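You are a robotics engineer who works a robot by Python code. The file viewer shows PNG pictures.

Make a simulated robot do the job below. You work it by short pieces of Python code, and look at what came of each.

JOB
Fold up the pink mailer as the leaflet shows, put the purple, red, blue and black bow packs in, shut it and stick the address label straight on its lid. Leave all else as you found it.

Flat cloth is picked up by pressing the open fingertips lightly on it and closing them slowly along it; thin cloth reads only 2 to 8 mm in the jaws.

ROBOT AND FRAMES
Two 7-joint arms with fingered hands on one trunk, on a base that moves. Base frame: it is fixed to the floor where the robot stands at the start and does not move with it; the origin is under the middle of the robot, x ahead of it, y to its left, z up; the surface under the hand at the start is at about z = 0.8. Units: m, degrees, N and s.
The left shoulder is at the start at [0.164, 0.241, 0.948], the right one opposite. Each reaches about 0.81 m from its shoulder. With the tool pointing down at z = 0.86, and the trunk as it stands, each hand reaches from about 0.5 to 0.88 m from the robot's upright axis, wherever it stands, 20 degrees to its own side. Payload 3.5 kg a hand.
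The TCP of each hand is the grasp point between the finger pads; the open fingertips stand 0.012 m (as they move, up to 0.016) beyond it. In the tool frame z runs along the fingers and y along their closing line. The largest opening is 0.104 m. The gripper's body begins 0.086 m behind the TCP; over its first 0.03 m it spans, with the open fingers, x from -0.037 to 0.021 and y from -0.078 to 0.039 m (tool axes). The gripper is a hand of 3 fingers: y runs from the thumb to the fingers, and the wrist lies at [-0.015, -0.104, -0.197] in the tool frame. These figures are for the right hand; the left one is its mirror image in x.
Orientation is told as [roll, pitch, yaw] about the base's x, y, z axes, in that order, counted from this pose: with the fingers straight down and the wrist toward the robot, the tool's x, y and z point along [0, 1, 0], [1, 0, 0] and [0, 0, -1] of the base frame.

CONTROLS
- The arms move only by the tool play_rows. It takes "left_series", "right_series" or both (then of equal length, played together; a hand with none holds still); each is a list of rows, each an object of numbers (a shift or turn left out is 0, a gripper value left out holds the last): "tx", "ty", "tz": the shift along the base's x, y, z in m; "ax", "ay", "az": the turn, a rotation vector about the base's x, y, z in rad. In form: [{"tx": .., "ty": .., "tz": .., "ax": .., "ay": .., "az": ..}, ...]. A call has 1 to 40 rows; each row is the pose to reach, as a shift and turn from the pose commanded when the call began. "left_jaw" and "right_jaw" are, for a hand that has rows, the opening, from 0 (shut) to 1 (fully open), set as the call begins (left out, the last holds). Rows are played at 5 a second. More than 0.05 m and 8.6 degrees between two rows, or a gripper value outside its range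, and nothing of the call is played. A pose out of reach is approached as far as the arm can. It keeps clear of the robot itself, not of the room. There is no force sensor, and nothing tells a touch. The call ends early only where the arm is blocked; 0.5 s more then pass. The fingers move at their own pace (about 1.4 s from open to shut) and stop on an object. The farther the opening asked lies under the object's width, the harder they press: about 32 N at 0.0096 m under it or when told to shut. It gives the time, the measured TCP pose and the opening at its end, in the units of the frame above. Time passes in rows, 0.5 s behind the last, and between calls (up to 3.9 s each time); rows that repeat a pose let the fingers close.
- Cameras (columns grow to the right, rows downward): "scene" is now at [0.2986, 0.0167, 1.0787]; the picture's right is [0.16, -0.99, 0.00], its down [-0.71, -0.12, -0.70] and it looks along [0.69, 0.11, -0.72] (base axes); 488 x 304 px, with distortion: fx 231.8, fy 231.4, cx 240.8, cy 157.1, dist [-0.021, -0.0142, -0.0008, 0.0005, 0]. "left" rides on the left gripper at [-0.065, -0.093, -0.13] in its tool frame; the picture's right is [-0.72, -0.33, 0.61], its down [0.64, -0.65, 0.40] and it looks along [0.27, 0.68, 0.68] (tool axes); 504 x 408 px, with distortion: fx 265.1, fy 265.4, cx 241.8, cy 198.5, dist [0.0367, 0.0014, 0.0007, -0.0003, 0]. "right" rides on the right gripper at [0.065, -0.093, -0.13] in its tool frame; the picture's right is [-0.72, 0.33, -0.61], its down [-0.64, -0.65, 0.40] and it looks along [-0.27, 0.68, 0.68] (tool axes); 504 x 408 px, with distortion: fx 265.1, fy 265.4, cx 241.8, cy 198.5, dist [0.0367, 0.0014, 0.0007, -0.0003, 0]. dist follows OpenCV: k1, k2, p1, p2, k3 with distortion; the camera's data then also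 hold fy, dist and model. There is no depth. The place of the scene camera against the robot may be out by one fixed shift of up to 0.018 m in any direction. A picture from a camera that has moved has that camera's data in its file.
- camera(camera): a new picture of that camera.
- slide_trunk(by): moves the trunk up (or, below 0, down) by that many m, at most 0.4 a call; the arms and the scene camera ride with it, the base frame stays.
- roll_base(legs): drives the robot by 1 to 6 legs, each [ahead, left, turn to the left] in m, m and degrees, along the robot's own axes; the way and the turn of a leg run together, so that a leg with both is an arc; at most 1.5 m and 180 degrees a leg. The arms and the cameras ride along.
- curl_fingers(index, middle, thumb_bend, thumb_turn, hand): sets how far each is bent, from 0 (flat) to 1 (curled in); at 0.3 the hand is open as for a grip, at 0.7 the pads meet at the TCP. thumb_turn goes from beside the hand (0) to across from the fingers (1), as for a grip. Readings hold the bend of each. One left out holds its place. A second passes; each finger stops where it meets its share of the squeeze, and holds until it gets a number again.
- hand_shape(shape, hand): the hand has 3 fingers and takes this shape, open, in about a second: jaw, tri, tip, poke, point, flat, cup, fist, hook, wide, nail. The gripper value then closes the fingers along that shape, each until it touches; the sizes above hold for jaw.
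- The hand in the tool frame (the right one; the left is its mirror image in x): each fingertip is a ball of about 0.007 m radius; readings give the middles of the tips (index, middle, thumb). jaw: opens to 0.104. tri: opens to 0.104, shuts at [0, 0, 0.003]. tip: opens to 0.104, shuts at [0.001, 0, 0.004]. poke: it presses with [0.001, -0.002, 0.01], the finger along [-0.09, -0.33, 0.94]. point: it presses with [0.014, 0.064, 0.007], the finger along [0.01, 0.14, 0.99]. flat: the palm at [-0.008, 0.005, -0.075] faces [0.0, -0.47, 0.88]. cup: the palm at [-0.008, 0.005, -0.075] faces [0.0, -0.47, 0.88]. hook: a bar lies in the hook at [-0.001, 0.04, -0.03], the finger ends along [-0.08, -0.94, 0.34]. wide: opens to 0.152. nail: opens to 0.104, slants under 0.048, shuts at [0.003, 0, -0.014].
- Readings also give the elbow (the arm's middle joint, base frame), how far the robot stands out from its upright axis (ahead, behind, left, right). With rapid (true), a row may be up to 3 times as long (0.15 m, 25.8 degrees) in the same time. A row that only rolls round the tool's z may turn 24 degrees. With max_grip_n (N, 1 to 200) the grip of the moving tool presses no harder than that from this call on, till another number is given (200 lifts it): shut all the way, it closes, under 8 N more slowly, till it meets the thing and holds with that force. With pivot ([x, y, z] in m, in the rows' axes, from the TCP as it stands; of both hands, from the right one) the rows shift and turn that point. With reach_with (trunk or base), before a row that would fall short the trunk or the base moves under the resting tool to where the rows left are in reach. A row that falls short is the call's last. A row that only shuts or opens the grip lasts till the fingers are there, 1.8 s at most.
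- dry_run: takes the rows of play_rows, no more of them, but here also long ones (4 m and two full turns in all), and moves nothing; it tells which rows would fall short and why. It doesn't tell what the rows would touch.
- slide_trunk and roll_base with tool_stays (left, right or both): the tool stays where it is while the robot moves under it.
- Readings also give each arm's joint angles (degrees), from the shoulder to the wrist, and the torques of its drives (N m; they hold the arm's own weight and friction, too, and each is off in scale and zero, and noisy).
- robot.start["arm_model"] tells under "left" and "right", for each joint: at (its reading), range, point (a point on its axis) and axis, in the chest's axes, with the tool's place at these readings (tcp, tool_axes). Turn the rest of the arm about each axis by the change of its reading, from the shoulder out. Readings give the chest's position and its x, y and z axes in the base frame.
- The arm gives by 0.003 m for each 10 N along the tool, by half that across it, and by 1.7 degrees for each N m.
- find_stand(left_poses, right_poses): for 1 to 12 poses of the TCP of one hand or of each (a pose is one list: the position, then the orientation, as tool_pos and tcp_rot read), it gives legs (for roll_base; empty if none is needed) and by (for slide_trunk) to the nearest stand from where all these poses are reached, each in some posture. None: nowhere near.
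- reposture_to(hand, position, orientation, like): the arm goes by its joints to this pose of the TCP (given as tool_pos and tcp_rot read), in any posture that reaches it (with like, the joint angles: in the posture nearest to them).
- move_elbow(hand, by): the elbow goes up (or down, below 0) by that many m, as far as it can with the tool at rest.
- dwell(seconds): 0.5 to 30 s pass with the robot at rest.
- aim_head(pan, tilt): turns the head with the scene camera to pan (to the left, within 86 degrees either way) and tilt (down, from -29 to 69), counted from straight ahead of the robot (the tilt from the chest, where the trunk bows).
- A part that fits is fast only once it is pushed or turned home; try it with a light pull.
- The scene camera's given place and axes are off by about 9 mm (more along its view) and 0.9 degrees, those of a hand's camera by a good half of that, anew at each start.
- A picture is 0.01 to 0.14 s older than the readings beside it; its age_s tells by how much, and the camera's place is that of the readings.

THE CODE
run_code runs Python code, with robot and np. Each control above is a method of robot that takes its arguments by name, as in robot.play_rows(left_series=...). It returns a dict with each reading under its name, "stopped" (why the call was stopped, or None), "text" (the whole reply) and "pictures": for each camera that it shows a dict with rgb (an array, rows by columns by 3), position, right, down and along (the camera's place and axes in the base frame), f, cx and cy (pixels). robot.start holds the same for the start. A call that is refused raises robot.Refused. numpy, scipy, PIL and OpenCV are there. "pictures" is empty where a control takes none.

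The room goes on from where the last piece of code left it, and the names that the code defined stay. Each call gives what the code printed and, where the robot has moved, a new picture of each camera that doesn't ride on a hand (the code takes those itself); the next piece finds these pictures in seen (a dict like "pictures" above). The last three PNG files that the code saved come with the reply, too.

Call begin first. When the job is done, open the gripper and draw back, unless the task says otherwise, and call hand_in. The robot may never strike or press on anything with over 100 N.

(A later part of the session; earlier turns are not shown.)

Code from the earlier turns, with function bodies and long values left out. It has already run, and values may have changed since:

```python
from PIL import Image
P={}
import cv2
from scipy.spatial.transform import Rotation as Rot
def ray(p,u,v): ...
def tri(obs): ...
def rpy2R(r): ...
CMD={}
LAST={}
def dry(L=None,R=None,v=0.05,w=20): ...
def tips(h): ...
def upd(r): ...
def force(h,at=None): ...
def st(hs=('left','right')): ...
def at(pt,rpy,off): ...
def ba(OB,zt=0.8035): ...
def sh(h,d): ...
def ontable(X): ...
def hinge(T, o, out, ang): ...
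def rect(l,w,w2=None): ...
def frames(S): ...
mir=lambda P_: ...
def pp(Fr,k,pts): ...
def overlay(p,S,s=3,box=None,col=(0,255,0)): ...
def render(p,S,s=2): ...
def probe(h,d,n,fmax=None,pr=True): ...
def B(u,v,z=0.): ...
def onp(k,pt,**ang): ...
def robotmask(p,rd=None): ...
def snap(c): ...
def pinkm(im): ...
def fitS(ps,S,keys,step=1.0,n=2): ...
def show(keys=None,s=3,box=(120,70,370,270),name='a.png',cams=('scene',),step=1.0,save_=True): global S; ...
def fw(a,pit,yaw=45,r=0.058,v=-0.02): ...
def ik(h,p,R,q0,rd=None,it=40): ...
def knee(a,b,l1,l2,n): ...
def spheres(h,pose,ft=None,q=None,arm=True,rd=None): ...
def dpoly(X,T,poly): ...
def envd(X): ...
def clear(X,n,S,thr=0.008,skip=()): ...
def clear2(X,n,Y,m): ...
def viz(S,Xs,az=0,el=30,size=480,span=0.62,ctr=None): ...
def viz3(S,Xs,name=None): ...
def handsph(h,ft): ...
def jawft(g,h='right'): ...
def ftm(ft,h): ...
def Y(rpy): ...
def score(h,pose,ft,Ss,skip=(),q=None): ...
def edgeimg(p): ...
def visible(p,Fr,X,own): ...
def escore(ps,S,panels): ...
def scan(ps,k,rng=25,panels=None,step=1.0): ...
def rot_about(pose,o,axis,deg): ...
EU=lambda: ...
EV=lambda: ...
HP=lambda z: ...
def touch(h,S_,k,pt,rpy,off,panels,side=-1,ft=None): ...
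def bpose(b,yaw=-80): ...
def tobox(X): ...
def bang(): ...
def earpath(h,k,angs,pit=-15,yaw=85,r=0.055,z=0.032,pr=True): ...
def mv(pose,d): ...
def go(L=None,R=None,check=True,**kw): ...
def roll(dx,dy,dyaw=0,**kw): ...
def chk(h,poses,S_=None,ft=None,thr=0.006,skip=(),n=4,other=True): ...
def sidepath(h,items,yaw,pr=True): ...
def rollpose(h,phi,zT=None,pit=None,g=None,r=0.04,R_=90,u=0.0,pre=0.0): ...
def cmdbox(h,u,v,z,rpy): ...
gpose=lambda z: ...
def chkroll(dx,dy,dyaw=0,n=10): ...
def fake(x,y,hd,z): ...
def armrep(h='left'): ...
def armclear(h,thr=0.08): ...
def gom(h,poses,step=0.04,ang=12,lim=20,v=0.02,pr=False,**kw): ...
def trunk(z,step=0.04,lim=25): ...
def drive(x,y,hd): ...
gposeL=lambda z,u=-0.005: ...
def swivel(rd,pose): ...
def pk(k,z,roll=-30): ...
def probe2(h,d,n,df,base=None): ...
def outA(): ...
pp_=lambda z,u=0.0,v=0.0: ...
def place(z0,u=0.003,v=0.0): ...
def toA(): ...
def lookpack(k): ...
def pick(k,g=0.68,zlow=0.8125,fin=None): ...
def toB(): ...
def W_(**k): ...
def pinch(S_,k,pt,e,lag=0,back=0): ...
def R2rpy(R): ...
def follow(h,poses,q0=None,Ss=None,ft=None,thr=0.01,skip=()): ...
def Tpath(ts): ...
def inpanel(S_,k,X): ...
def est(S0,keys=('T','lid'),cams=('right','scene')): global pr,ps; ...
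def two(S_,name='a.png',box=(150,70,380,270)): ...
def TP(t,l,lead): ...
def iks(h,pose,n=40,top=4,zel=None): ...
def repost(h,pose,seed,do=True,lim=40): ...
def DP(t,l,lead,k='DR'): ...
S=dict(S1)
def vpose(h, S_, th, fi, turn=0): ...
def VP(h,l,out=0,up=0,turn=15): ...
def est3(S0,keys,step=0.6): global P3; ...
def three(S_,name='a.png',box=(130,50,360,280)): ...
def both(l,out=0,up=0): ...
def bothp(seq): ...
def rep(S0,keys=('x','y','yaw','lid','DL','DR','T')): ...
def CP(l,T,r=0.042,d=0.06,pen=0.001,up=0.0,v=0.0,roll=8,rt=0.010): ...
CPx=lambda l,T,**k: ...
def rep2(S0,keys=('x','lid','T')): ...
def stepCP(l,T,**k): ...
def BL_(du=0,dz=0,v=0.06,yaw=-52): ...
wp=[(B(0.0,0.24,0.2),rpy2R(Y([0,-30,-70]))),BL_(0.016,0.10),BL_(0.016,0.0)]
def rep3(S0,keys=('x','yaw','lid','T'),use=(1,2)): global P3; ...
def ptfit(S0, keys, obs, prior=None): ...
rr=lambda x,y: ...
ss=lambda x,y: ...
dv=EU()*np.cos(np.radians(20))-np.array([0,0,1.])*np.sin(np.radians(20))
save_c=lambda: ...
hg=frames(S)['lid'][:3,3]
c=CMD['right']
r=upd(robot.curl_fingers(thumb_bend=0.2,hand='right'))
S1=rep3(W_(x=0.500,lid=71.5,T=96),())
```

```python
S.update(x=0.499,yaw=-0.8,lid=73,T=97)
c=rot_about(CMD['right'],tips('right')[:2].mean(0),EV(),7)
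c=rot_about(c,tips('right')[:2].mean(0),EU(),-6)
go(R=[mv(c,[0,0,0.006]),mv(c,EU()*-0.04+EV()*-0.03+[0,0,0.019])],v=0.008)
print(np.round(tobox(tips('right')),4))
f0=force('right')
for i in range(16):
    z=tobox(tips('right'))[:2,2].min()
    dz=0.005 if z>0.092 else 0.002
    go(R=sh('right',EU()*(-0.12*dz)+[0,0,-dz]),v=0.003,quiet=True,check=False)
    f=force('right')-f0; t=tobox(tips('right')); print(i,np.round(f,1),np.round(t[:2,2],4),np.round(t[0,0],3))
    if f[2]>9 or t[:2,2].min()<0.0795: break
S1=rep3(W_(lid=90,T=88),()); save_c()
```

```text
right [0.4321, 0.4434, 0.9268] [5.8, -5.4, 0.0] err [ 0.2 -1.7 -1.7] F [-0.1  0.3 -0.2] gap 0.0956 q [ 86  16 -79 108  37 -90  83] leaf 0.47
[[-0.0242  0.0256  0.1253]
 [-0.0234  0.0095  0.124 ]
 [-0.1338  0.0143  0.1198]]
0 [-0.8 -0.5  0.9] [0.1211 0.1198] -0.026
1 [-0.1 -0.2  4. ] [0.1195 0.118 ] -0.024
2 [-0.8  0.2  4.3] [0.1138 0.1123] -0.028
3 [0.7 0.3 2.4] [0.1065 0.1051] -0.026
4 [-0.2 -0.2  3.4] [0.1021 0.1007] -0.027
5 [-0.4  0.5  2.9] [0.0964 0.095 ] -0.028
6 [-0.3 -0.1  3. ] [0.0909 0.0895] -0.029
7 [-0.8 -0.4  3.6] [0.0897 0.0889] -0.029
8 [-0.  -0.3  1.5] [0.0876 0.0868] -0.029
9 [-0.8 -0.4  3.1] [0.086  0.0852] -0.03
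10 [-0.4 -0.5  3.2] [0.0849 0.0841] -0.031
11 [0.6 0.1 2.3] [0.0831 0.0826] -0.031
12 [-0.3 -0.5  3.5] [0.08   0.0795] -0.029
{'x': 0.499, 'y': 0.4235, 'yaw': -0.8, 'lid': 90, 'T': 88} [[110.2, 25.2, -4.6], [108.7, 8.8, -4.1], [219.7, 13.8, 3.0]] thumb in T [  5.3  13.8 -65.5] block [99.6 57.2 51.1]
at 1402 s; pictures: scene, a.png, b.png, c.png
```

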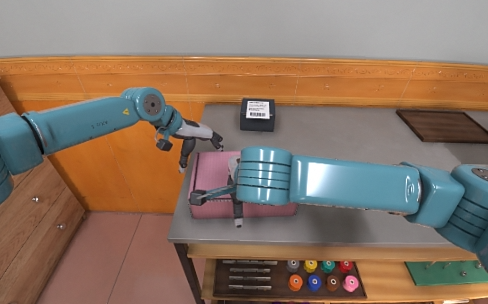

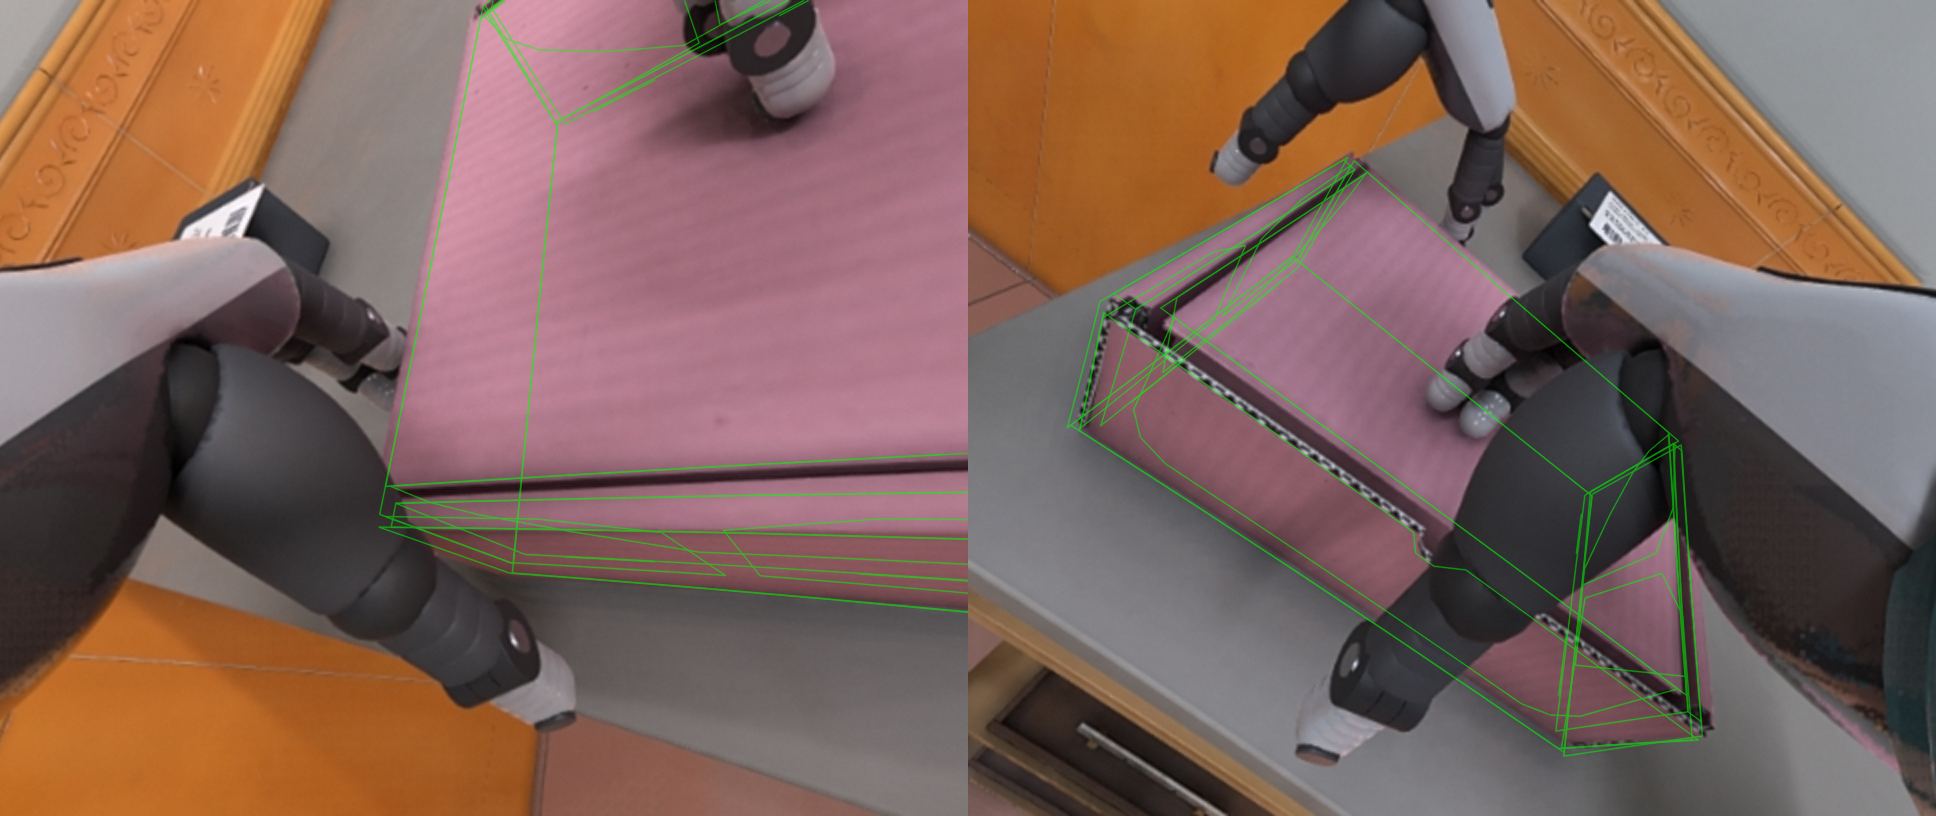

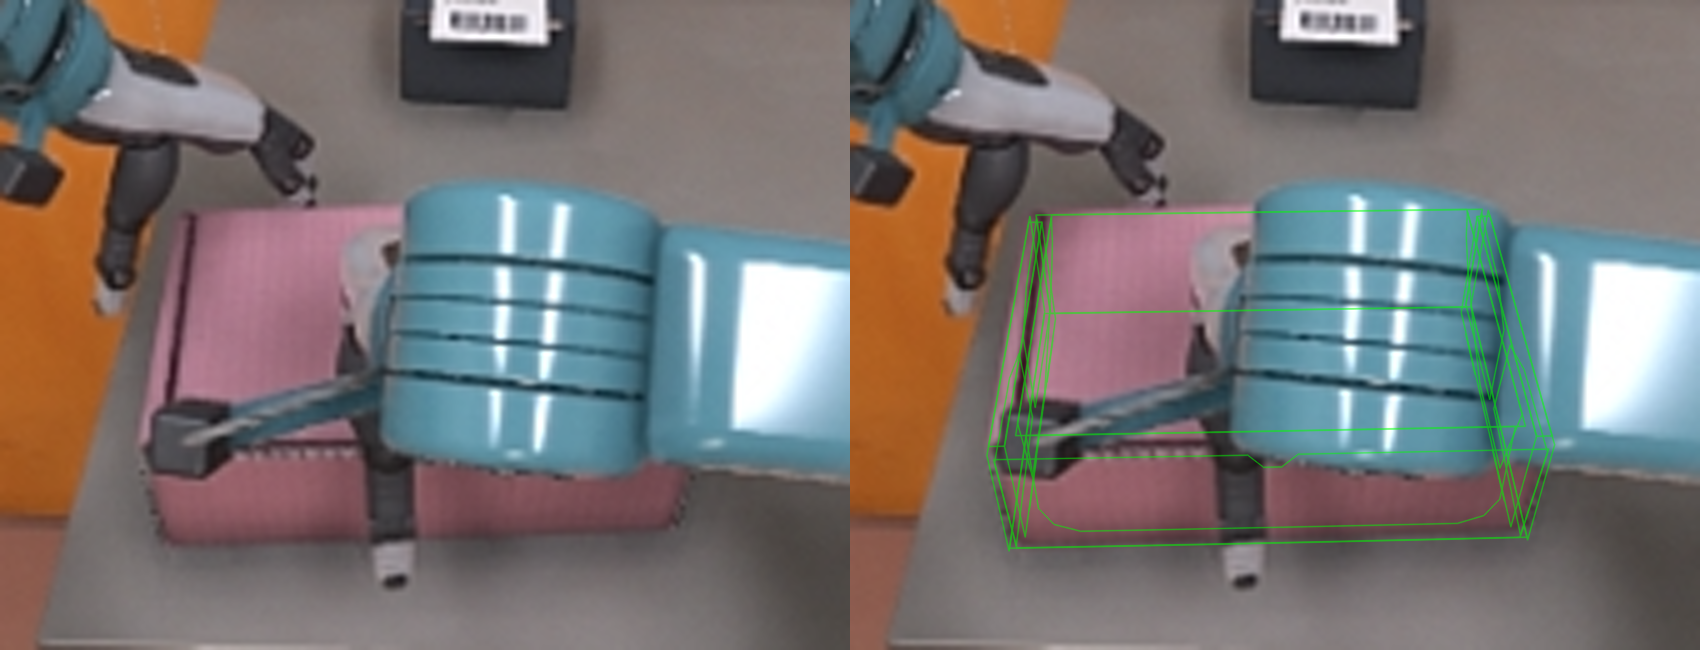

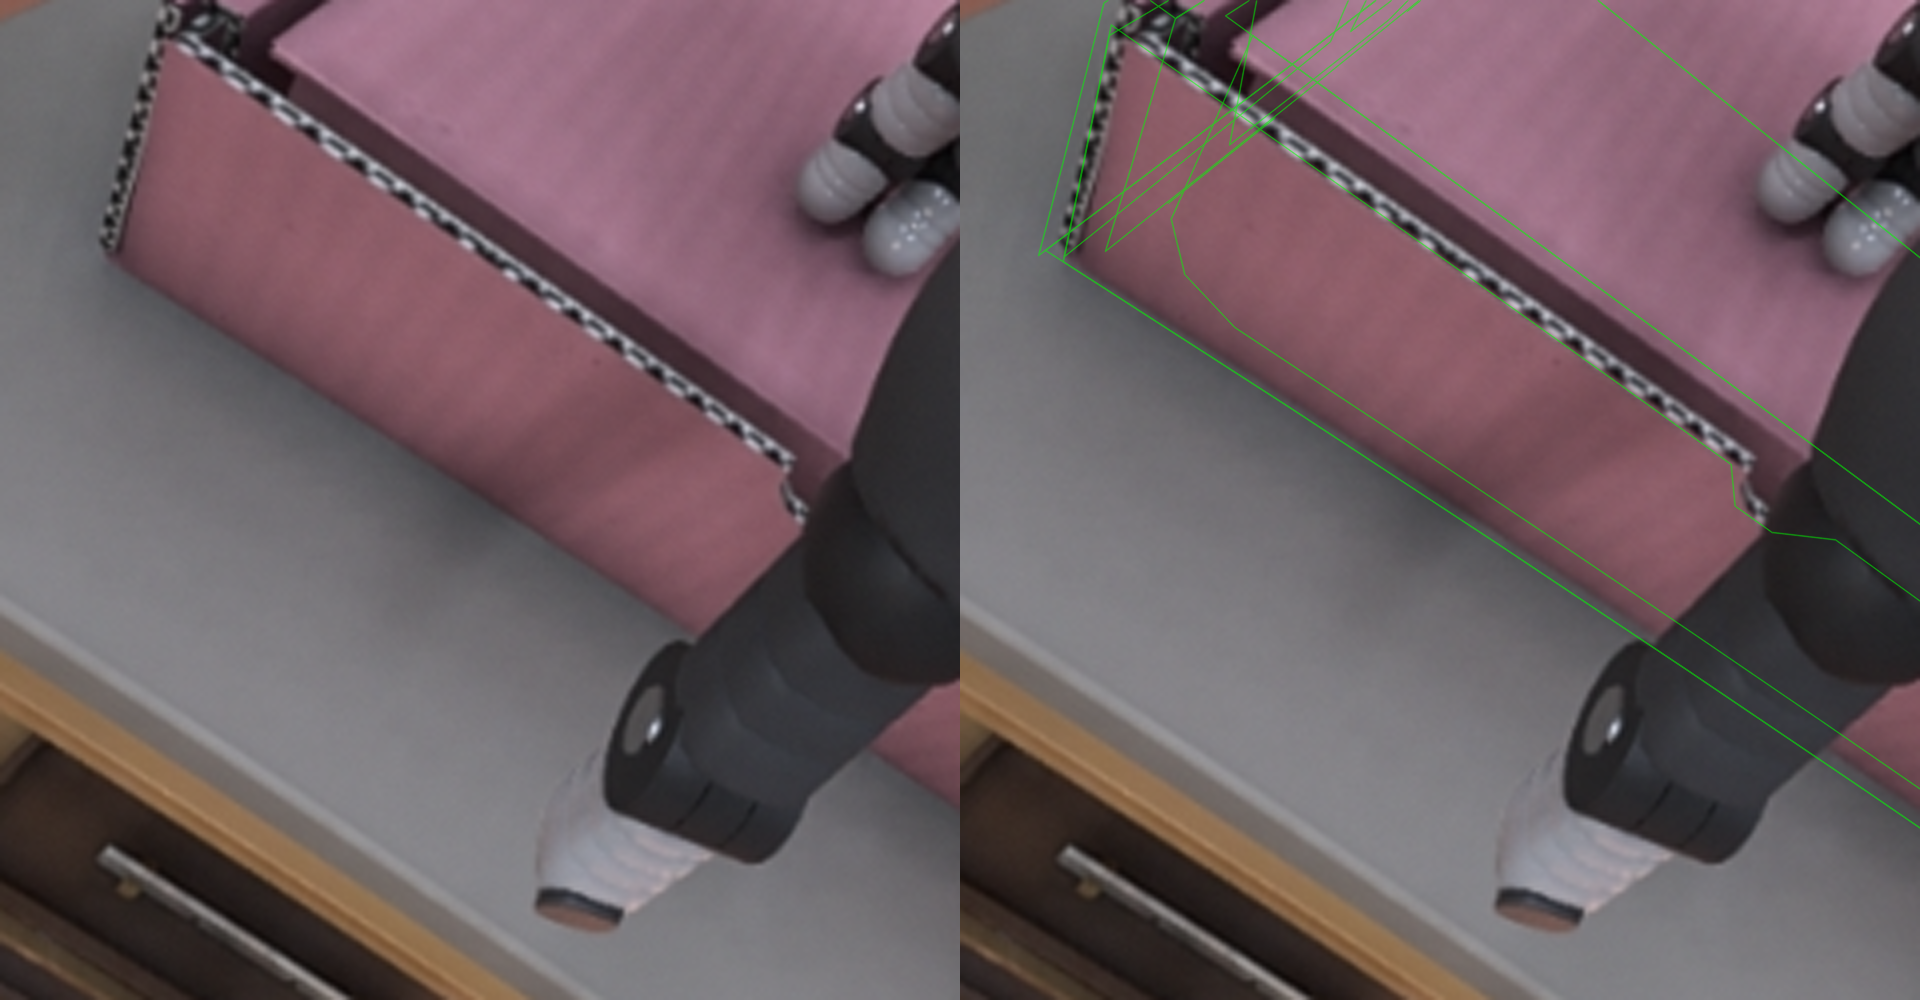

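```python
S.update(x=0.500,y=0.4228,yaw=-0.8,lid=91,T=88)
go(R=sh('right',[0,0,0.012]),v=0.003,check=False)
go(R=sh('right',[-0.02,-0.03,0.06]),v=0.015)
gom('right',[(B(-0.10,-0.17,0.19),Y([10,-10,0]))])
gom('left',[BL_(0.018,0.0),BL_(0.018,0.07),(B(0.02,0.2,0.17),Y([0,-30,-70]))],lim=10)
upd(robot.dwell(seconds=3))
P3=[snap(c) for c in('left','scene','right')]
Image.fromarray(np.hstack([overlay(P3[0],None,2)[:,40:],overlay(P3[2],None,2)[:,:-40]])).save('a.png')
Image.fromarray(np.hstack([overlay(P3[1],None,5,(160,80,330,240)),overlay(P3[1],S,5,(160,80,330,240))])).save('b.png')
```

```text
right [0.4271, 0.4444, 0.8915] [5.8, -5.2, 0.2] err [ 0.8 -0.7 -2. ] F [ 0.9  0.9 -1. ] gap 0.0953 q [ 83  17 -82 108  33 -88  85] leaf 0.47
right [0.4071, 0.4152, 0.9527] [5.8, -5.2, 0.2] err [ 0.8  0.1 -0.8] F [ 0.   0.2 -0.2] gap 0.0953 q [ 88  22 -76 117  41 -95  84] leaf 0.45
right [0.3972, 0.2528, 0.9928] [9.6, -9.9, -0.6] err [-0.4 -1.4  0.8] F [ 0.6  0.  -0.5] gap 0.0952 q [ 85  58 -65 133  50 -80  72] leaf 0.42
  elbow [0.1452, -0.0389, 1.0954] {}
left [0.5226, 0.621, 0.9715] [0.1, -29.9, -70.8] err [-0.2 -1.5 -0.5] F [ 0.1 -0.1  0.4] gap 0.0969 q [ 83  52 -69  77 -46  52 116] 
  elbow [0.2104, 0.8987, 1.081] {}
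at 1420 s; pictures: scene, a.png, b.png
```

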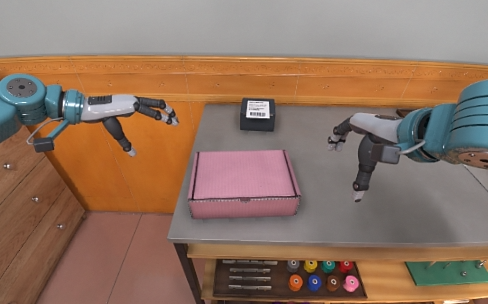

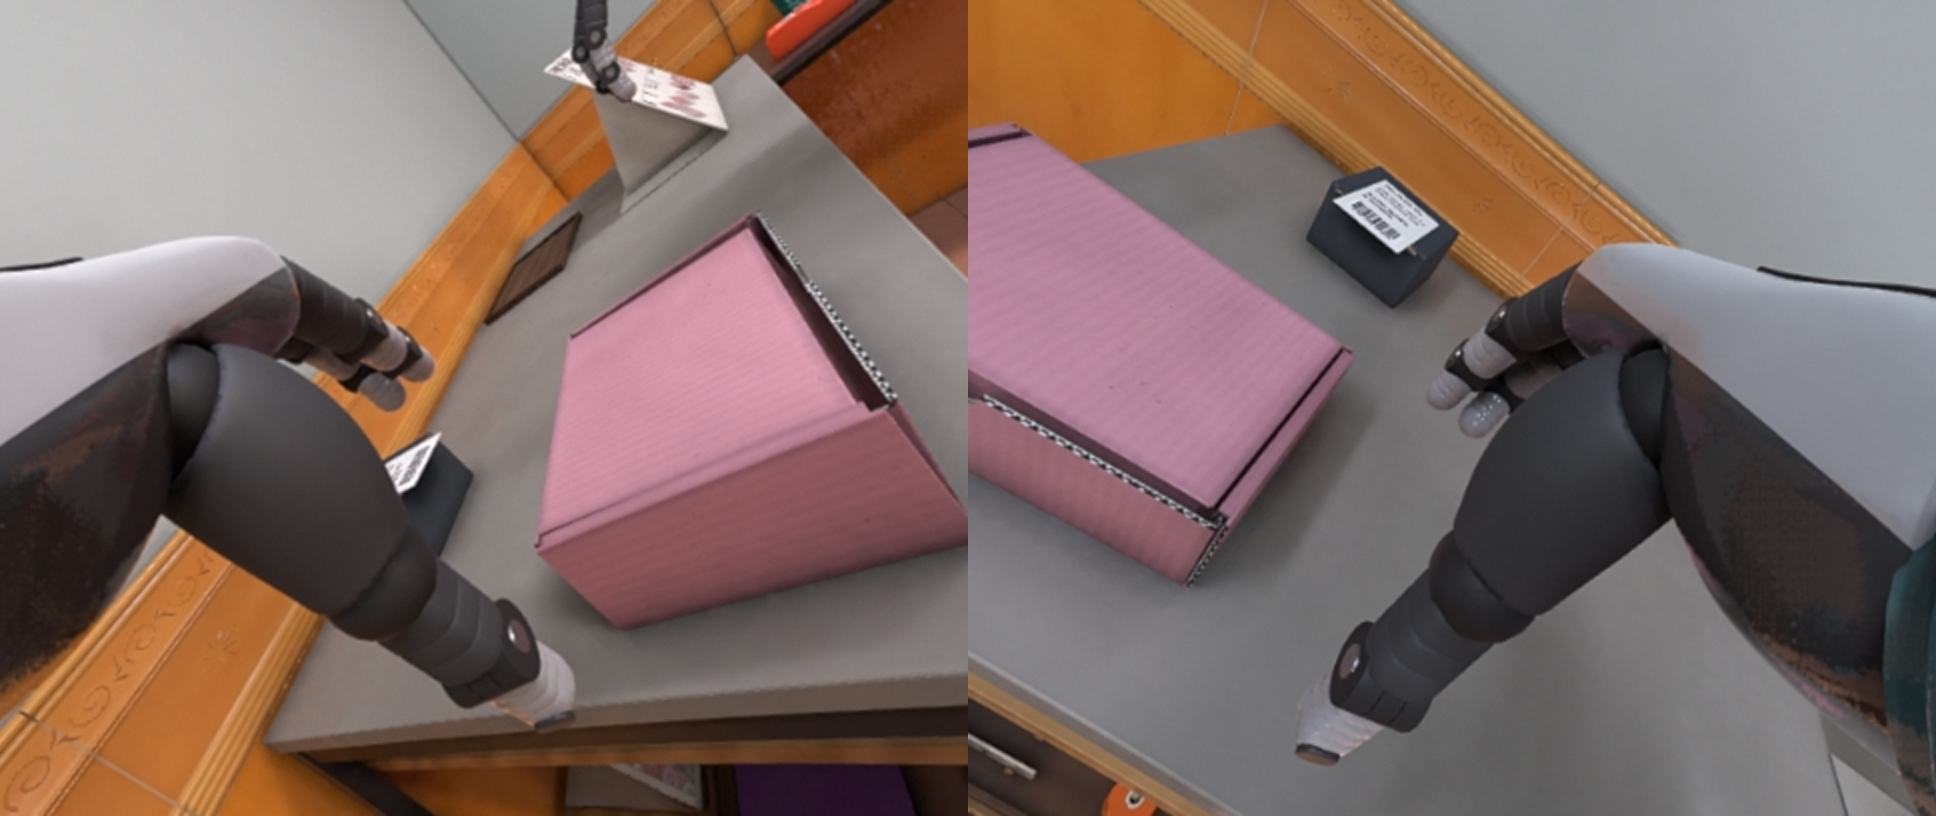

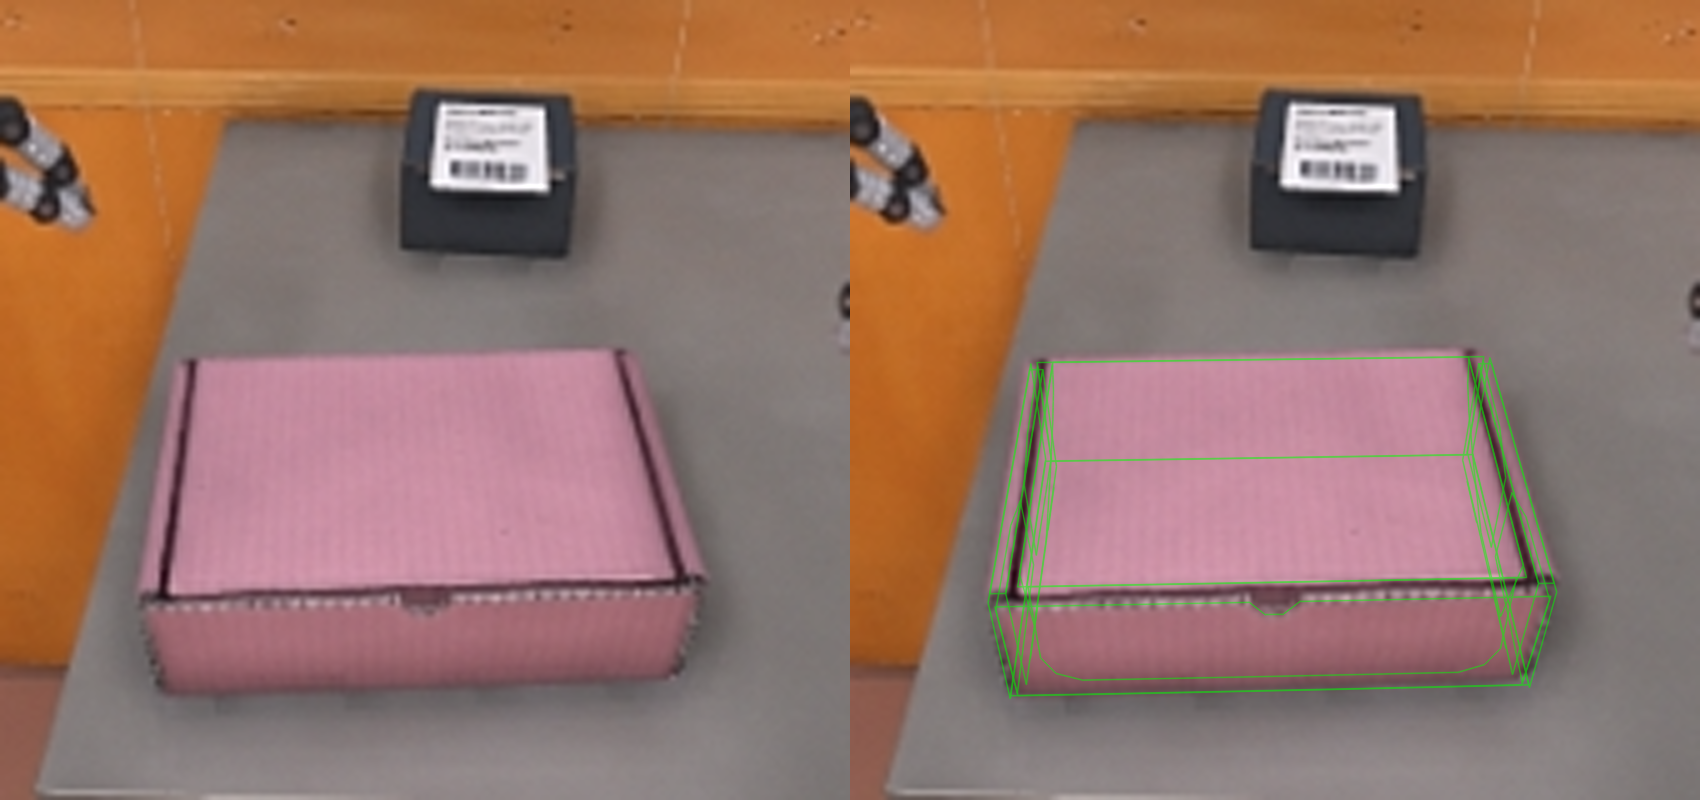

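```python
S.update(x=0.500,y=0.4228,yaw=-0.8,lid=90.5,T=88,F=85.5)
go(R=(None,None),rj=0.3,hold=2,check=False,quiet=True)
go(L=sh('left',[0,0,0.04]),lj=0.3,v=0.02,quiet=True)
drive(0.04,0.40,-3)
upd(robot.aim_head(pan=0,tilt=38))
st()
gom('right',[([0.66,0.22,0.99],[10,-15,20])])
gom('left',[([0.70,0.50,0.99],[-10,-15,-35])])
P3=[snap(c) for c in('left','scene','right')]; P['lab']=P3
Image.fromarray(np.hstack([overlay(P3[0],None,2)[:,40:],overlay(P3[2],None,2)[:,:-40]])).save('a.png')
```

```text
roll clear {}
base [0.0389, 0.402, -2.8] None
left [0.6608, 0.5682, 1.0132] [0.0, -29.7, -70.7] err [ 0.1 -0.1  0.4] F [-0.1 -0.  -0. ] gap 0.0318 q [ 88  52 -69  78 -47  54 121] 
right [0.5364, 0.2014, 0.9932] [9.7, -9.7, -0.7] err [ 0.1 -0.1  0.4] F [ 0.4  0.1 -0.7] gap 0.0295 q [ 85  57 -65 133  50 -80  73] leaf 0.30
right [0.6607, 0.2183, 0.9905] [9.6, -15.0, 20.0] err [ 0.7 -1.7  0.5] F [ 0.2  0.1 -0.5] gap 0.0295 q [ 86  47 -67  99  65 -53  32] leaf 0.29
  elbow [0.328, -0.0533, 1.0868] {}
left [0.6984, 0.5022, 0.9893] [-10.0, -15.2, -35.3] err [-1.6  2.2 -0.7] F [-0.2  1.2  1.3] gap 0.0317 q [ 130   34 -133   86  -47   16  174] 
  elbow [0.3851, 0.7746, 1.2407] {}
at 1436 s; pictures: scene, a.png
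```

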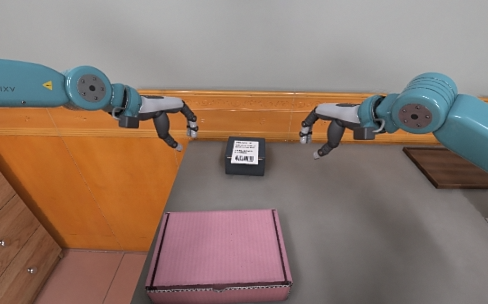

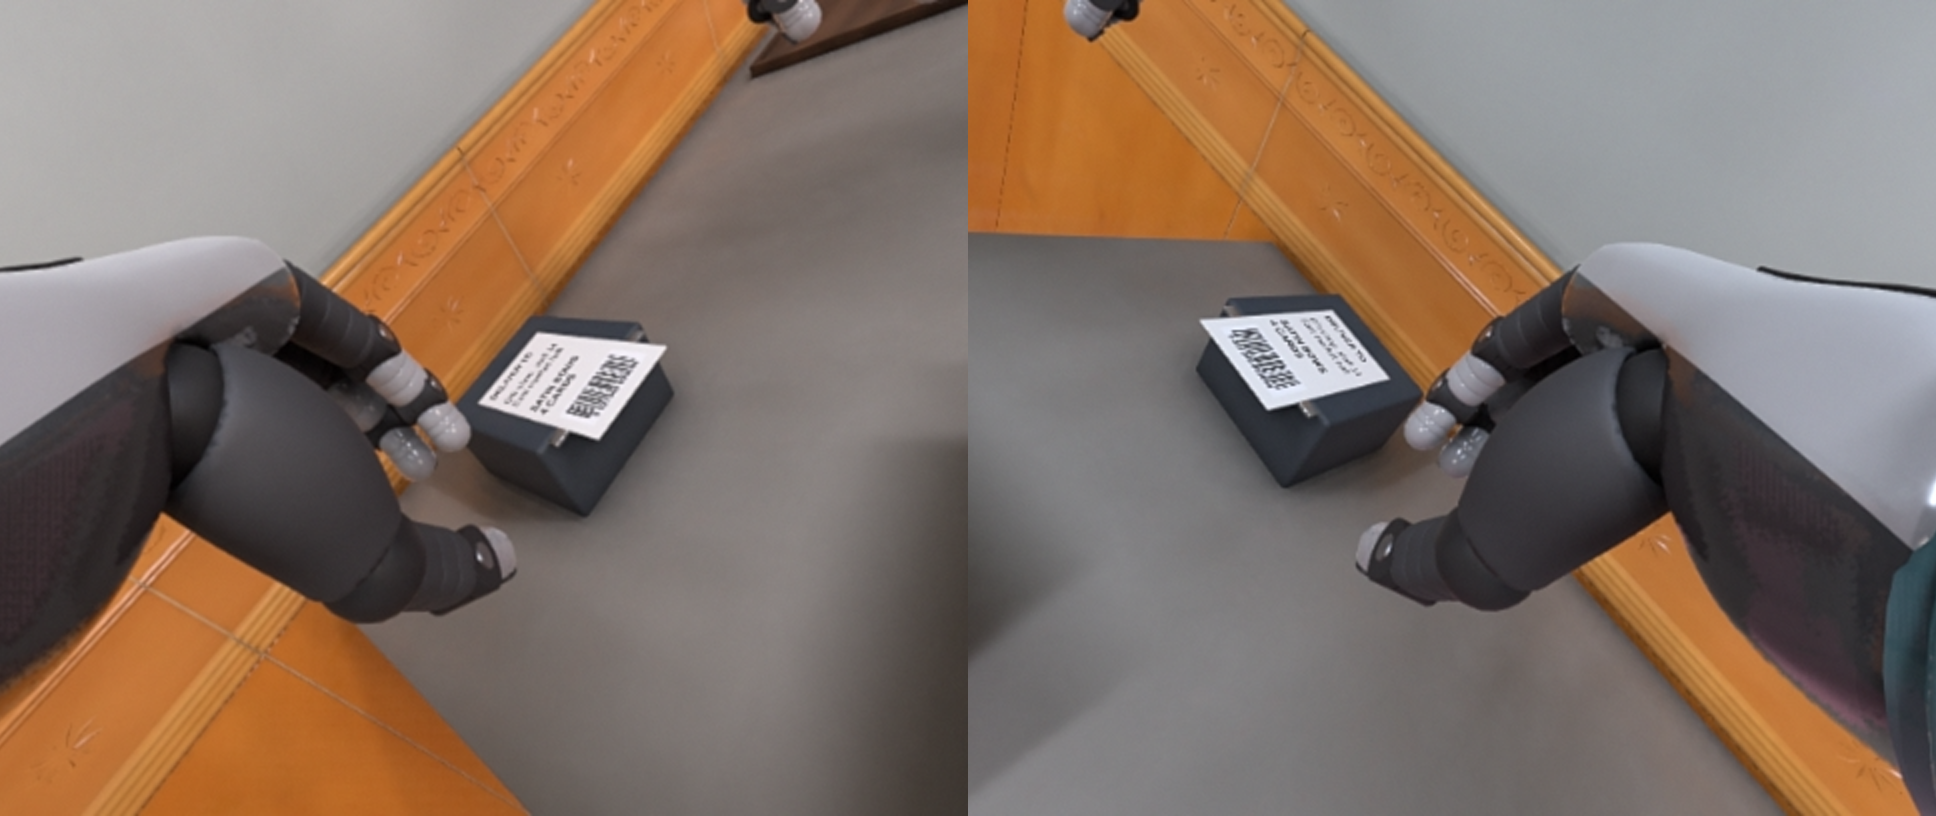

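```python
def labcorners(p,seed):
    g=p['rgb'].astype('f4').min(2); m=(g>0.62*np.percentile(g[int(seed[1])-12:int(seed[1])+12,int(seed[0])-12:int(seed[0])+12],90)).astype('u1')
    m=cv2.morphologyEx(m,cv2.MORPH_CLOSE,np.ones((5,5),'u1')); cs,_=cv2.findContours(m,cv2.RETR_EXTERNAL,cv2.CHAIN_APPROX_NONE)
    c=[c for c in cs if cv2.pointPolygonTest(c,tuple(map(float,seed)),False)>=0][0]; h=cv2.convexHull(c)
    for e in np.arange(1,12,0.5):
        a=cv2.approxPolyDP(h,e,True)[:,0]
        if len(a)<=4: break
    return a.astype(float)
cl=labcorners(P3[0],(305,190)); cr=labcorners(P3[2],(165,178)); cs_=labcorners(P3[1],(245,150)); print(cl,cr,cs_)
Image.fromarray(np.hstack([overlay(P3[0],None,7,(240,140,370,270)),overlay(P3[2],None,7,(105,130,235,260))])).save('a.png')
```

```text
[[259. 201.]
 [289. 166.]
 [352. 173.]
 [319. 219.]] [[209. 189.]
 [149. 204.]
 [116. 159.]
 [182. 155.]] [[258. 142.]
 [257. 163.]
 [231. 162.]
 [234. 141.]]
at 1436 s; pictures: a.png
```

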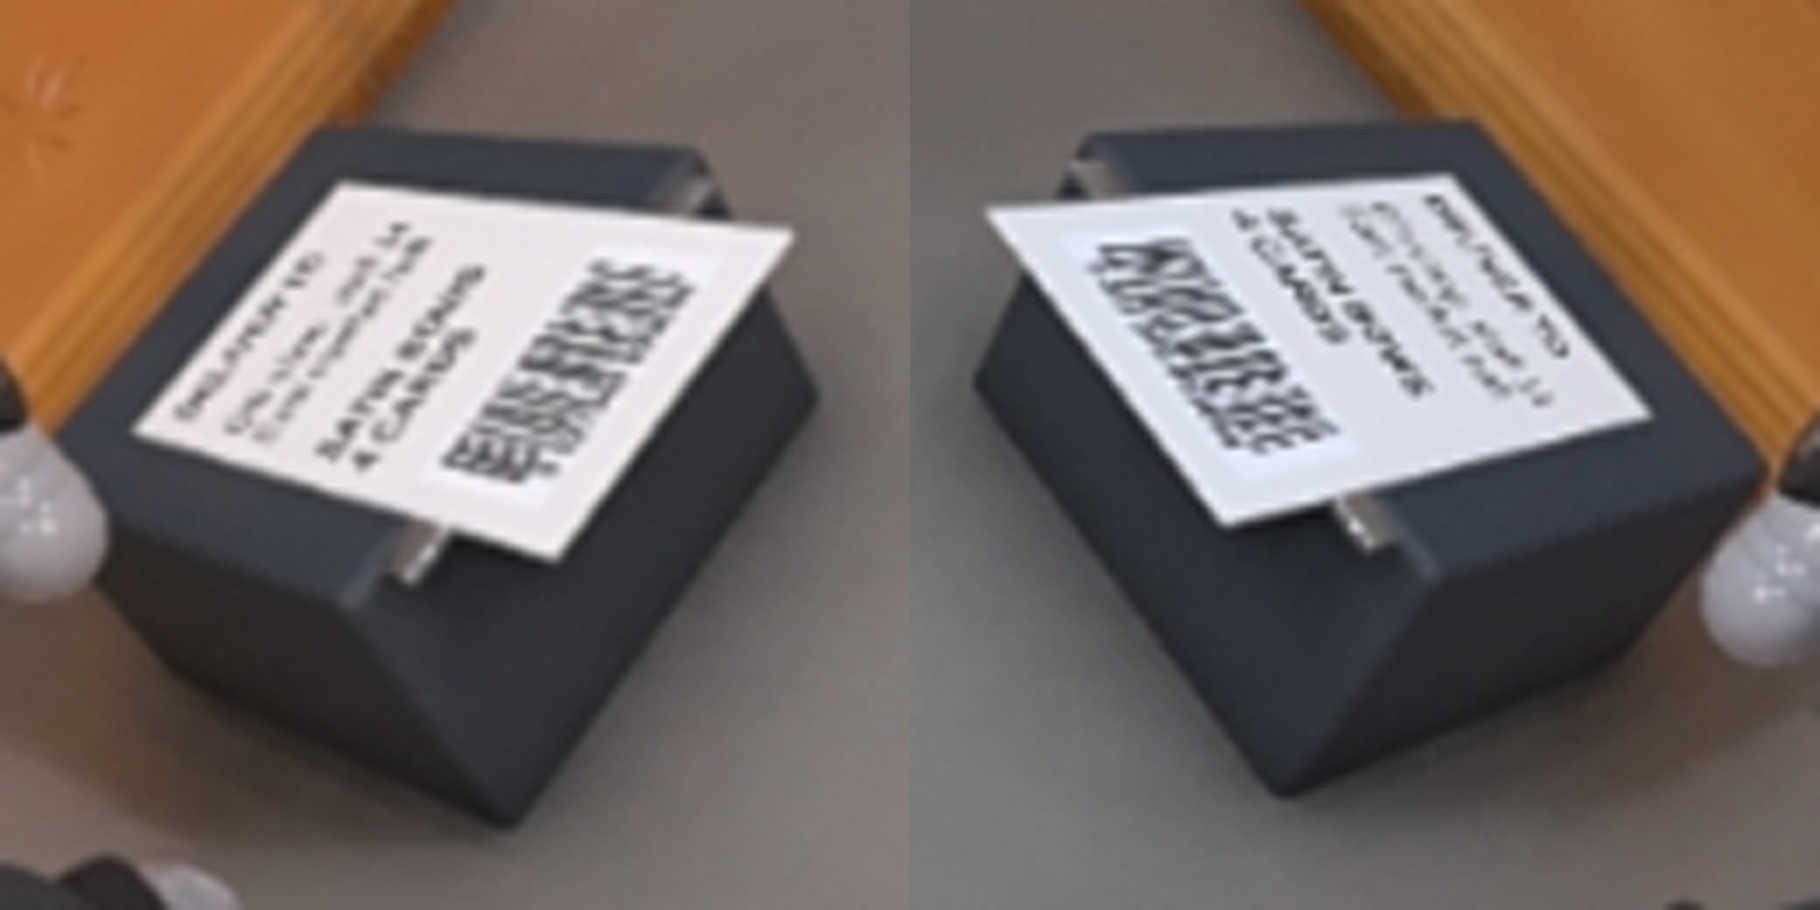

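```python
l7=lambda x,y:(P3[0],240+x/7-.43,140+y/7-.43); r7=lambda x,y:(P3[2],105+(x-910)/7-.43,130+y/7-.43)
pts={'farL':(l7(131,433),r7(1452,174)),'farR':(l7(338,181),r7(1652,416)),'nearR':(l7(797,231),r7(1223,528)),'nearL':(l7(556,561),r7(984,209)),
'dispTopL':(l7(345,603),r7(1088,132)),'dispTopR':(l7(695,146),r7(1437,577)),'dispBotL':(l7(510,830),r7(972,385)),'dispBotR':(l7(820,400),r7(1283,800)),'barL':(l7(410,585),r7(1070,168)),'barR':(l7(712,190),r7(1372,552)),'backR':(l7(318,127),r7(1768,465))}
LB={}
for k,o in pts.items():
    X,e=tri(o); LB[k]=X; print(k,np.round(X,4),e)
a=LB['farL']+LB['farR']-LB['nearL']-LB['nearR']; b=LB['farL']+LB['nearL']-LB['farR']-LB['nearR']
print('len',np.linalg.norm(a)/2,'wid',np.linalg.norm(b)/2,'yaw',np.degrees(np.arctan2(a[1],a[0])),np.degrees(np.arctan2(-b[0],b[1])),'slope',np.degrees(a[2]/np.linalg.norm(a)),np.degrees(b[2]/np.linalg.norm(b)))
# leaflet: FROM ABOVE picture, by homography on the box outline
for key,box,lab in (('leaf2',[(198,766),(409,876),(315,995),(88,895)],[(282,832),(345,864),(276,952),(209,922)]),('leaf3',[(752,1020),(878,1124),(804,1219),(672,1116)],[(797,1079),(835,1110),(783,1180),(743,1150)])):
    p=P[key]; u=lambda q:np.array([ (lambda o,d:(d@np.array(p['right'])/(d@np.array(p['along'])),d@np.array(p['down'])/(d@np.array(p['along']))))(*ray(p,x/3-.33,y/3-.33)) for x,y in q],'f4')
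    H=cv2.getPerspectiveTransform(u(box),np.array([(0.081,0.126),(0.081,-0.126),(-0.081,-0.126),(-0.081,0.126)],'f4'))
    Q=cv2.perspectiveTransform(u(lab)[None],H)[0]; print(key,np.round(Q,4).tolist(),'centre',Q.mean(0))
```

```text
farL [0.8669 0.3878 0.8775] [array([-0.2, -0.2]), array([-0.2,  0.2])]
farR [0.857  0.3112 0.8778] [array([0.2, 0.2]), array([ 0.2, -0.2])]
nearR [0.7428 0.3247 0.877 ] [array([0.4, 0.2]), array([ 0.4, -0.3])]
nearL [0.7519 0.4014 0.8773] [array([0.1, 0. ]), array([ 0., -0.])]
dispTopL [0.7878 0.4172 0.8762] [array([0.1, 0.1]), array([ 0.1, -0. ])]
dispTopR [0.7745 0.3002 0.8753] [array([0.4, 0.2]), array([ 0.3, -0.3])]
dispBotL [0.7883 0.4175 0.8031] [array([0.3, 0.2]), array([ 0.2, -0.1])]
dispBotR [0.7747 0.3006 0.8025] [array([-0.3, -0.2]), array([-0.3,  0.2])]
barL [0.7784 0.41   0.8748] [array([0.1, 0. ]), array([ 0., -0.])]
barR [0.7672 0.3106 0.8739] [array([-0., -0.]), array([-0.,  0.])]
backR [0.8798 0.289  0.8751] [array([ 0., -0.]), array([-0.,  0.])]
len 0.1153949039070727 wid 0.07726319375682783 yaw -6.761435734923225 -7.087719792914328 slope 0.26466110704712015 0.016456817408242883
leaf2 [[0.05990000069141388, 0.016699999570846558], [0.06019999831914902, -0.05920000001788139], [-0.05649999901652336, -0.06080000102519989], [-0.05689999833703041, 0.015799999237060547]] centre [ 0.0017 -0.0219]
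leaf3 [[0.05810000002384186, 0.01679999940097332], [0.05829999968409538, -0.05909999832510948], [-0.05790000036358833, -0.0632999986410141], [-0.05950000137090683, 0.012799999676644802]] centre [-0.0003 -0.0232]
at 1436 s; pictures: none, as the robot has not moved
```

```python
LC=(LB['farL']+LB['farR']+LB['nearL']+LB['nearR'])/4; LY=-6.9
def labT(c,yaw,tilt=0,roll=0):
    T=np.eye(4); T[:3,:3]=Rot.from_euler('xyz',[roll,tilt,yaw],degrees=True).as_matrix(); T[:3,3]=c; return T
def gripT(psi,depth=0.0125,side=0.0):
    z=np.array([np.cos(np.radians(psi)),np.sin(np.radians(psi)),0]); y=np.array([0,0,-1.]); R=np.c_[np.cross(y,z),y,z]
    T=np.eye(4); T[:3,:3]=R; T[:3,3]=np.array([-0.0577+depth,side,0])-R@[0,0,0.003]; return T
T2p=lambda T:(T[:3,3].copy(),T[:3,:3].copy())
def placeT(beta,dz=0.0,u0=0.001,v0=-0.0225,zl=0.0745):
    far=B(u0+0.0577,v0,zl+dz); T=labT([0,0,0],S['yaw'],beta); T[:3,3]=far-T[:3,:3]@[0.0577,0,0]; return T
for h,psis in(('right',(0,20,35)),):
    for psi in psis:
        pk_=T2p(labT(LC,LY)@gripT(psi)); print(h,psi,R2rpy(pk_[1]))
        o=iks(h,pk_,n=30,top=3)
        for x in o: print('  ',x)
        if o:
            follow(h,[pk_],q0=o[0][1],ft=jawft(0.3,h),thr=0.04)
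            for beta in(14,18):
                X,n,_,_=spheres(h,T2p(placeT(beta)@gripT(psi)),jawft(0,h),arm=False); print('   beta',beta,clear(X,n,S,0.012))
```

```text
solution.py:74: UserWarning: Gimbal lock detected. Setting third angle to zero since it is not possible to uniquely determine all angles.
right 0 [-173.1   90.     0. ]
   (22, [76, -1, -80, 61, 12, -68, -103], [0.39, 0.18, 1.01])
   (22, [76, -1, -80, 61, 12, -68, -103], [0.39, 0.18, 1.01])
   (18, [67, -5, -62, 61, -1, -69, -115], [0.37, 0.19, 0.97])
code173:16: UserWarning: Gimbal lock detected. Setting third angle to zero since it is not possible to uniquely determine all angles.
  follow(h,[pk_],q0=o[0][1],ft=jawft(0.3,h),thr=0.04)
[0.757 0.362 0.877] [-173.1   90.     0. ] q [  76   -1  -80   61   12  -68 -103] e0.0 {'flange/B': 34, 'flange/lid': 34, 'idxtip/table': 25, 'midtip/table': 37, 'palm/table': 36, 'idx/table': 25, 'mid/table': 29, 'th/disp': 33, 'idxtip/disp': -8, 'midtip/disp': -8, 'thtip/disp': 2, 'idx/disp': 8, 'mid/disp': 11}
   beta 14 {'midtip/F': 3, 'idxtip/F': 0, 'mid/F': 3, 'idx/F': -3, 'midtip/lid': 3, 'idxtip/lid': -4, 'mid/lid': 4, 'idx/lid': -4, 'midtip/T': 3, 'idxtip/T': -4, 'mid/T': 4, 'idx/T': -4}
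   beta 18 {'idxtip/F': 8, 'idx/F': 7, 'midtip/lid': 12, 'idxtip/lid': 4, 'idx/lid': 4, 'midtip/T': 12, 'idxtip/T': 4, 'idx/T': 4}
right 20 [166.9  90.    0. ]
   (35, [85, 12, -94, 73, 26, -49, -108], [0.4, 0.11, 1.04])
   (34, [90, 11, -102, 73, 28, -47, -102], [0.41, 0.11, 1.07])
   (34, [90, 11, -103, 73, 28, -47, -102], [0.41, 0.11, 1.07])
[0.757 0.361 0.877] [166.9  90.    0. ] q [  85   12  -94   73   26  -49 -108] e0.0 {'flange/B': 35, 'flange/lid': 35, 'flange/DR': 40, 'idxtip/table': 25, 'midtip/table': 37, 'palm/table': 36, 'idx/table': 25, 'mid/table': 29, 'th/disp': 29, 'idxtip/disp': -8, 'midtip/disp': -8, 'thtip/disp': 2, 'idx/disp': 5, 'mid/disp': 15}
   beta 14 {'midtip/F': 3, 'idxtip/F': 3, 'mid/F': 3, 'idx/F': -3, 'midtip/lid': 3, 'idxtip/lid': -7, 'mid/lid': 5, 'idx/lid': -7, 'midtip/T': 3, 'idxtip/T': -7, 'mid/T': 5, 'idx/T': -7}
   beta 18 {'idxtip/F': 9, 'idx/F': 6, 'idxtip/lid': 3, 'idx/lid': 3, 'idxtip/T': 3, 'idx/T': 3}
right 35 [151.9  90.    0. ]
   (41, [89, 18, -101, 74, 38, -31, -123], [0.4, 0.08, 1.07])
   (38, [81, 18, -88, 74, 38, -36, -134], [0.39, 0.08, 1.03])
   (38, [81, 18, -88, 74, 37, -36, -134], [0.39, 0.08, 1.03])
[0.757 0.36  0.877] [151.9  90.    0. ] q [  89   18 -101   74   38  -31 -123] e0.0 {'idxtip/table': 25, 'midtip/table': 37, 'palm/table': 36, 'idx/table': 25, 'mid/table': 29, 'th/disp': 25, 'idxtip/disp': -8, 'midtip/disp': -8, 'thtip/disp': 2, 'idx/disp': 0, 'mid/disp': 14}
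   beta 14 {'midtip/F': 3, 'idxtip/F': 8, 'mid/F': 2, 'idx/F': -5, 'midtip/lid': 3, 'idxtip/lid': -8, 'mid/lid': 4, 'idx/lid': -8, 'midtip/T': 3, 'idxtip/T': -4, 'mid/T': 4, 'idx/T': -7}
   beta 18 {'idxtip/F': 12, 'mid/F': 12, 'idx/F': 5, 'idxtip/lid': 1, 'idx/lid': 1, 'idxtip/T': 2, 'idx/T': 2}
at 1436 s; pictures: none, as the robot has not moved
```

```python
import warnings; warnings.filterwarnings('ignore')
_envd0=envd
DC=(LB['dispTopL']+LB['backR'])/2
def envd(X):
    out=_envd0(X); Q=(X[:,:3]-[DC[0],DC[1],0.838])@Rot.from_euler('z',LY,degrees=True).as_matrix()
    d1=np.linalg.norm(np.maximum(abs(Q)-[0.054,0.06,0.038],0),axis=1); d2=np.linalg.norm(np.maximum(abs(Q-[-0.057,0,0.0355])-[0.005,0.051,0.003],0),axis=1)
    out['disp']=np.minimum(d1,d2)-X[:,3]; return out
gom('left',[([0.68,0.60,1.0],[0,-30,-65]),([0.76,0.60,0.93],[0,-45,-75])])
PSI=12
pk_=T2p(labT(LC,LY)@gripT(PSI)); zax=pk_[1][:,2]
hov=mv(pk_,-zax*0.08+[0,-0.04,0.14])
gom('right',[([0.62,0.22,1.08],[10,-15,20])])
repost('right',hov,[85,15,-85,85,25,-60,-100],do=False)
print(R2rpy(hov[1]),np.abs(rpy2R(R2rpy(hov[1]))-hov[1]).max())
wp=[(np.array([0.64,0.24,1.08]),rpy2R([10,10,70])),(np.array([0.66,0.28,1.06]),rpy2R([0,45,130])),hov]
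follow('right',wp,ft=jawft(0.3),thr=0.06)
print(dry(R=wp+[pk_],v=0.15,w=25)[:300])
```

```text
Traceback (most recent call last):
  File "code174", line 8, in <module>
    gom('left',[([0.68,0.60,1.0],[0,-30,-65]),([0.76,0.60,0.93],[0,-45,-75])])
    ~~~^^^^^^^^^^^^^^^^^^^^^^^^^^^^^^^^^^^^^^^^^^^^^^^^^^^^^^^^^^^^^^^^^^^^^^^
  File "code92", line 8, in gom
    if 'fall short' in t: raise RuntimeError(t[:400])
                          ^^^^^^^^^^^^^^^^^^^^^^^^^^^
RuntimeError: left hand would fall short: row 6 (row 6: the arm is stretched; short by 0.03 m and 5.0 degrees; the last pose is in reach with the trunk moved by -0.2 m; with reach_with the robot looks for a place from which the rows are in reach)
at 1436 s; pictures: scene
```

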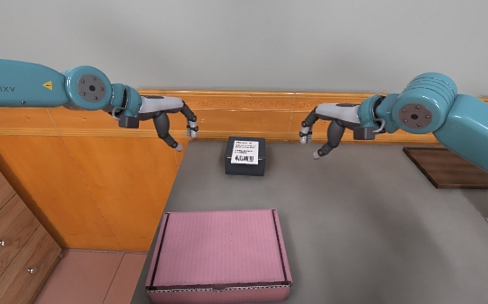

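```python
gom('left',[([0.68,0.58,1.0],[0,-30,-60]),([0.73,0.57,0.94],[0,-45,-60])])
PSI=12
pk_=T2p(labT(LC,LY)@gripT(PSI)); zax=pk_[1][:,2]
hov=mv(pk_,-zax*0.08+[0,-0.04,0.14])
gom('right',[([0.62,0.22,1.08],[10,-15,20])])
repost('right',hov,[85,15,-85,85,25,-60,-100],do=False)
print(R2rpy(hov[1]),np.abs(rpy2R(R2rpy(hov[1]))-hov[1]).max())
wp=[(np.array([0.64,0.24,1.08]),rpy2R([10,10,70])),(np.array([0.66,0.28,1.06]),rpy2R([0,45,130])),hov]
follow('right',wp,ft=jawft(0.3),thr=0.06)
print(dry(R=wp+[pk_],v=0.15,w=25)[:300])
```

```text
left [0.7301, 0.5723, 0.9391] [0.0, -44.9, -60.4] err [ 0.1  2.3 -0.9] F [-0.3 -0.1  0.3] gap 0.0317 q [ 78  45 -74  61 -17  42  87] 
  elbow [0.3659, 0.823, 1.0489] {}
right [0.6211, 0.2189, 1.0808] [9.8, -15.2, 19.7] err [ 1.1 -1.1  0.8] F [ 1.4  0.5 -0.9] gap 0.0295 q [ 95  49 -61 106  72 -66  36] leaf 0.30
  elbow [0.3209, -0.0659, 1.1205] {}
q [  92.   24.  -81.  106.   33.  -81. -106.] e 0.0 elbow [0.396 0.047 1.09 ] {'mid/B': 94, 'mid/lid': 94, 'mid/DR': 95, 'mid/R1': 97} (223, 'midtip', 'idxtip')
[174.9  90.    0. ] 4.440892098500626e-16
[0.64 0.24 1.08] [10. 10. 70.] q [ 109   14  -65   38  100 -100  -39] e0.3 {}
[0.66 0.28 1.06] [  0.  45. 130.] q [ 112   -2  -77   42   79 -107  -90] e0.2 {}
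[0.677 0.314 1.017] [174.9  90.    0. ] q [101  25 -91 106  37 -76 -99] e0.0 {}
every row is in reach
at 1442 s; pictures: scene
```

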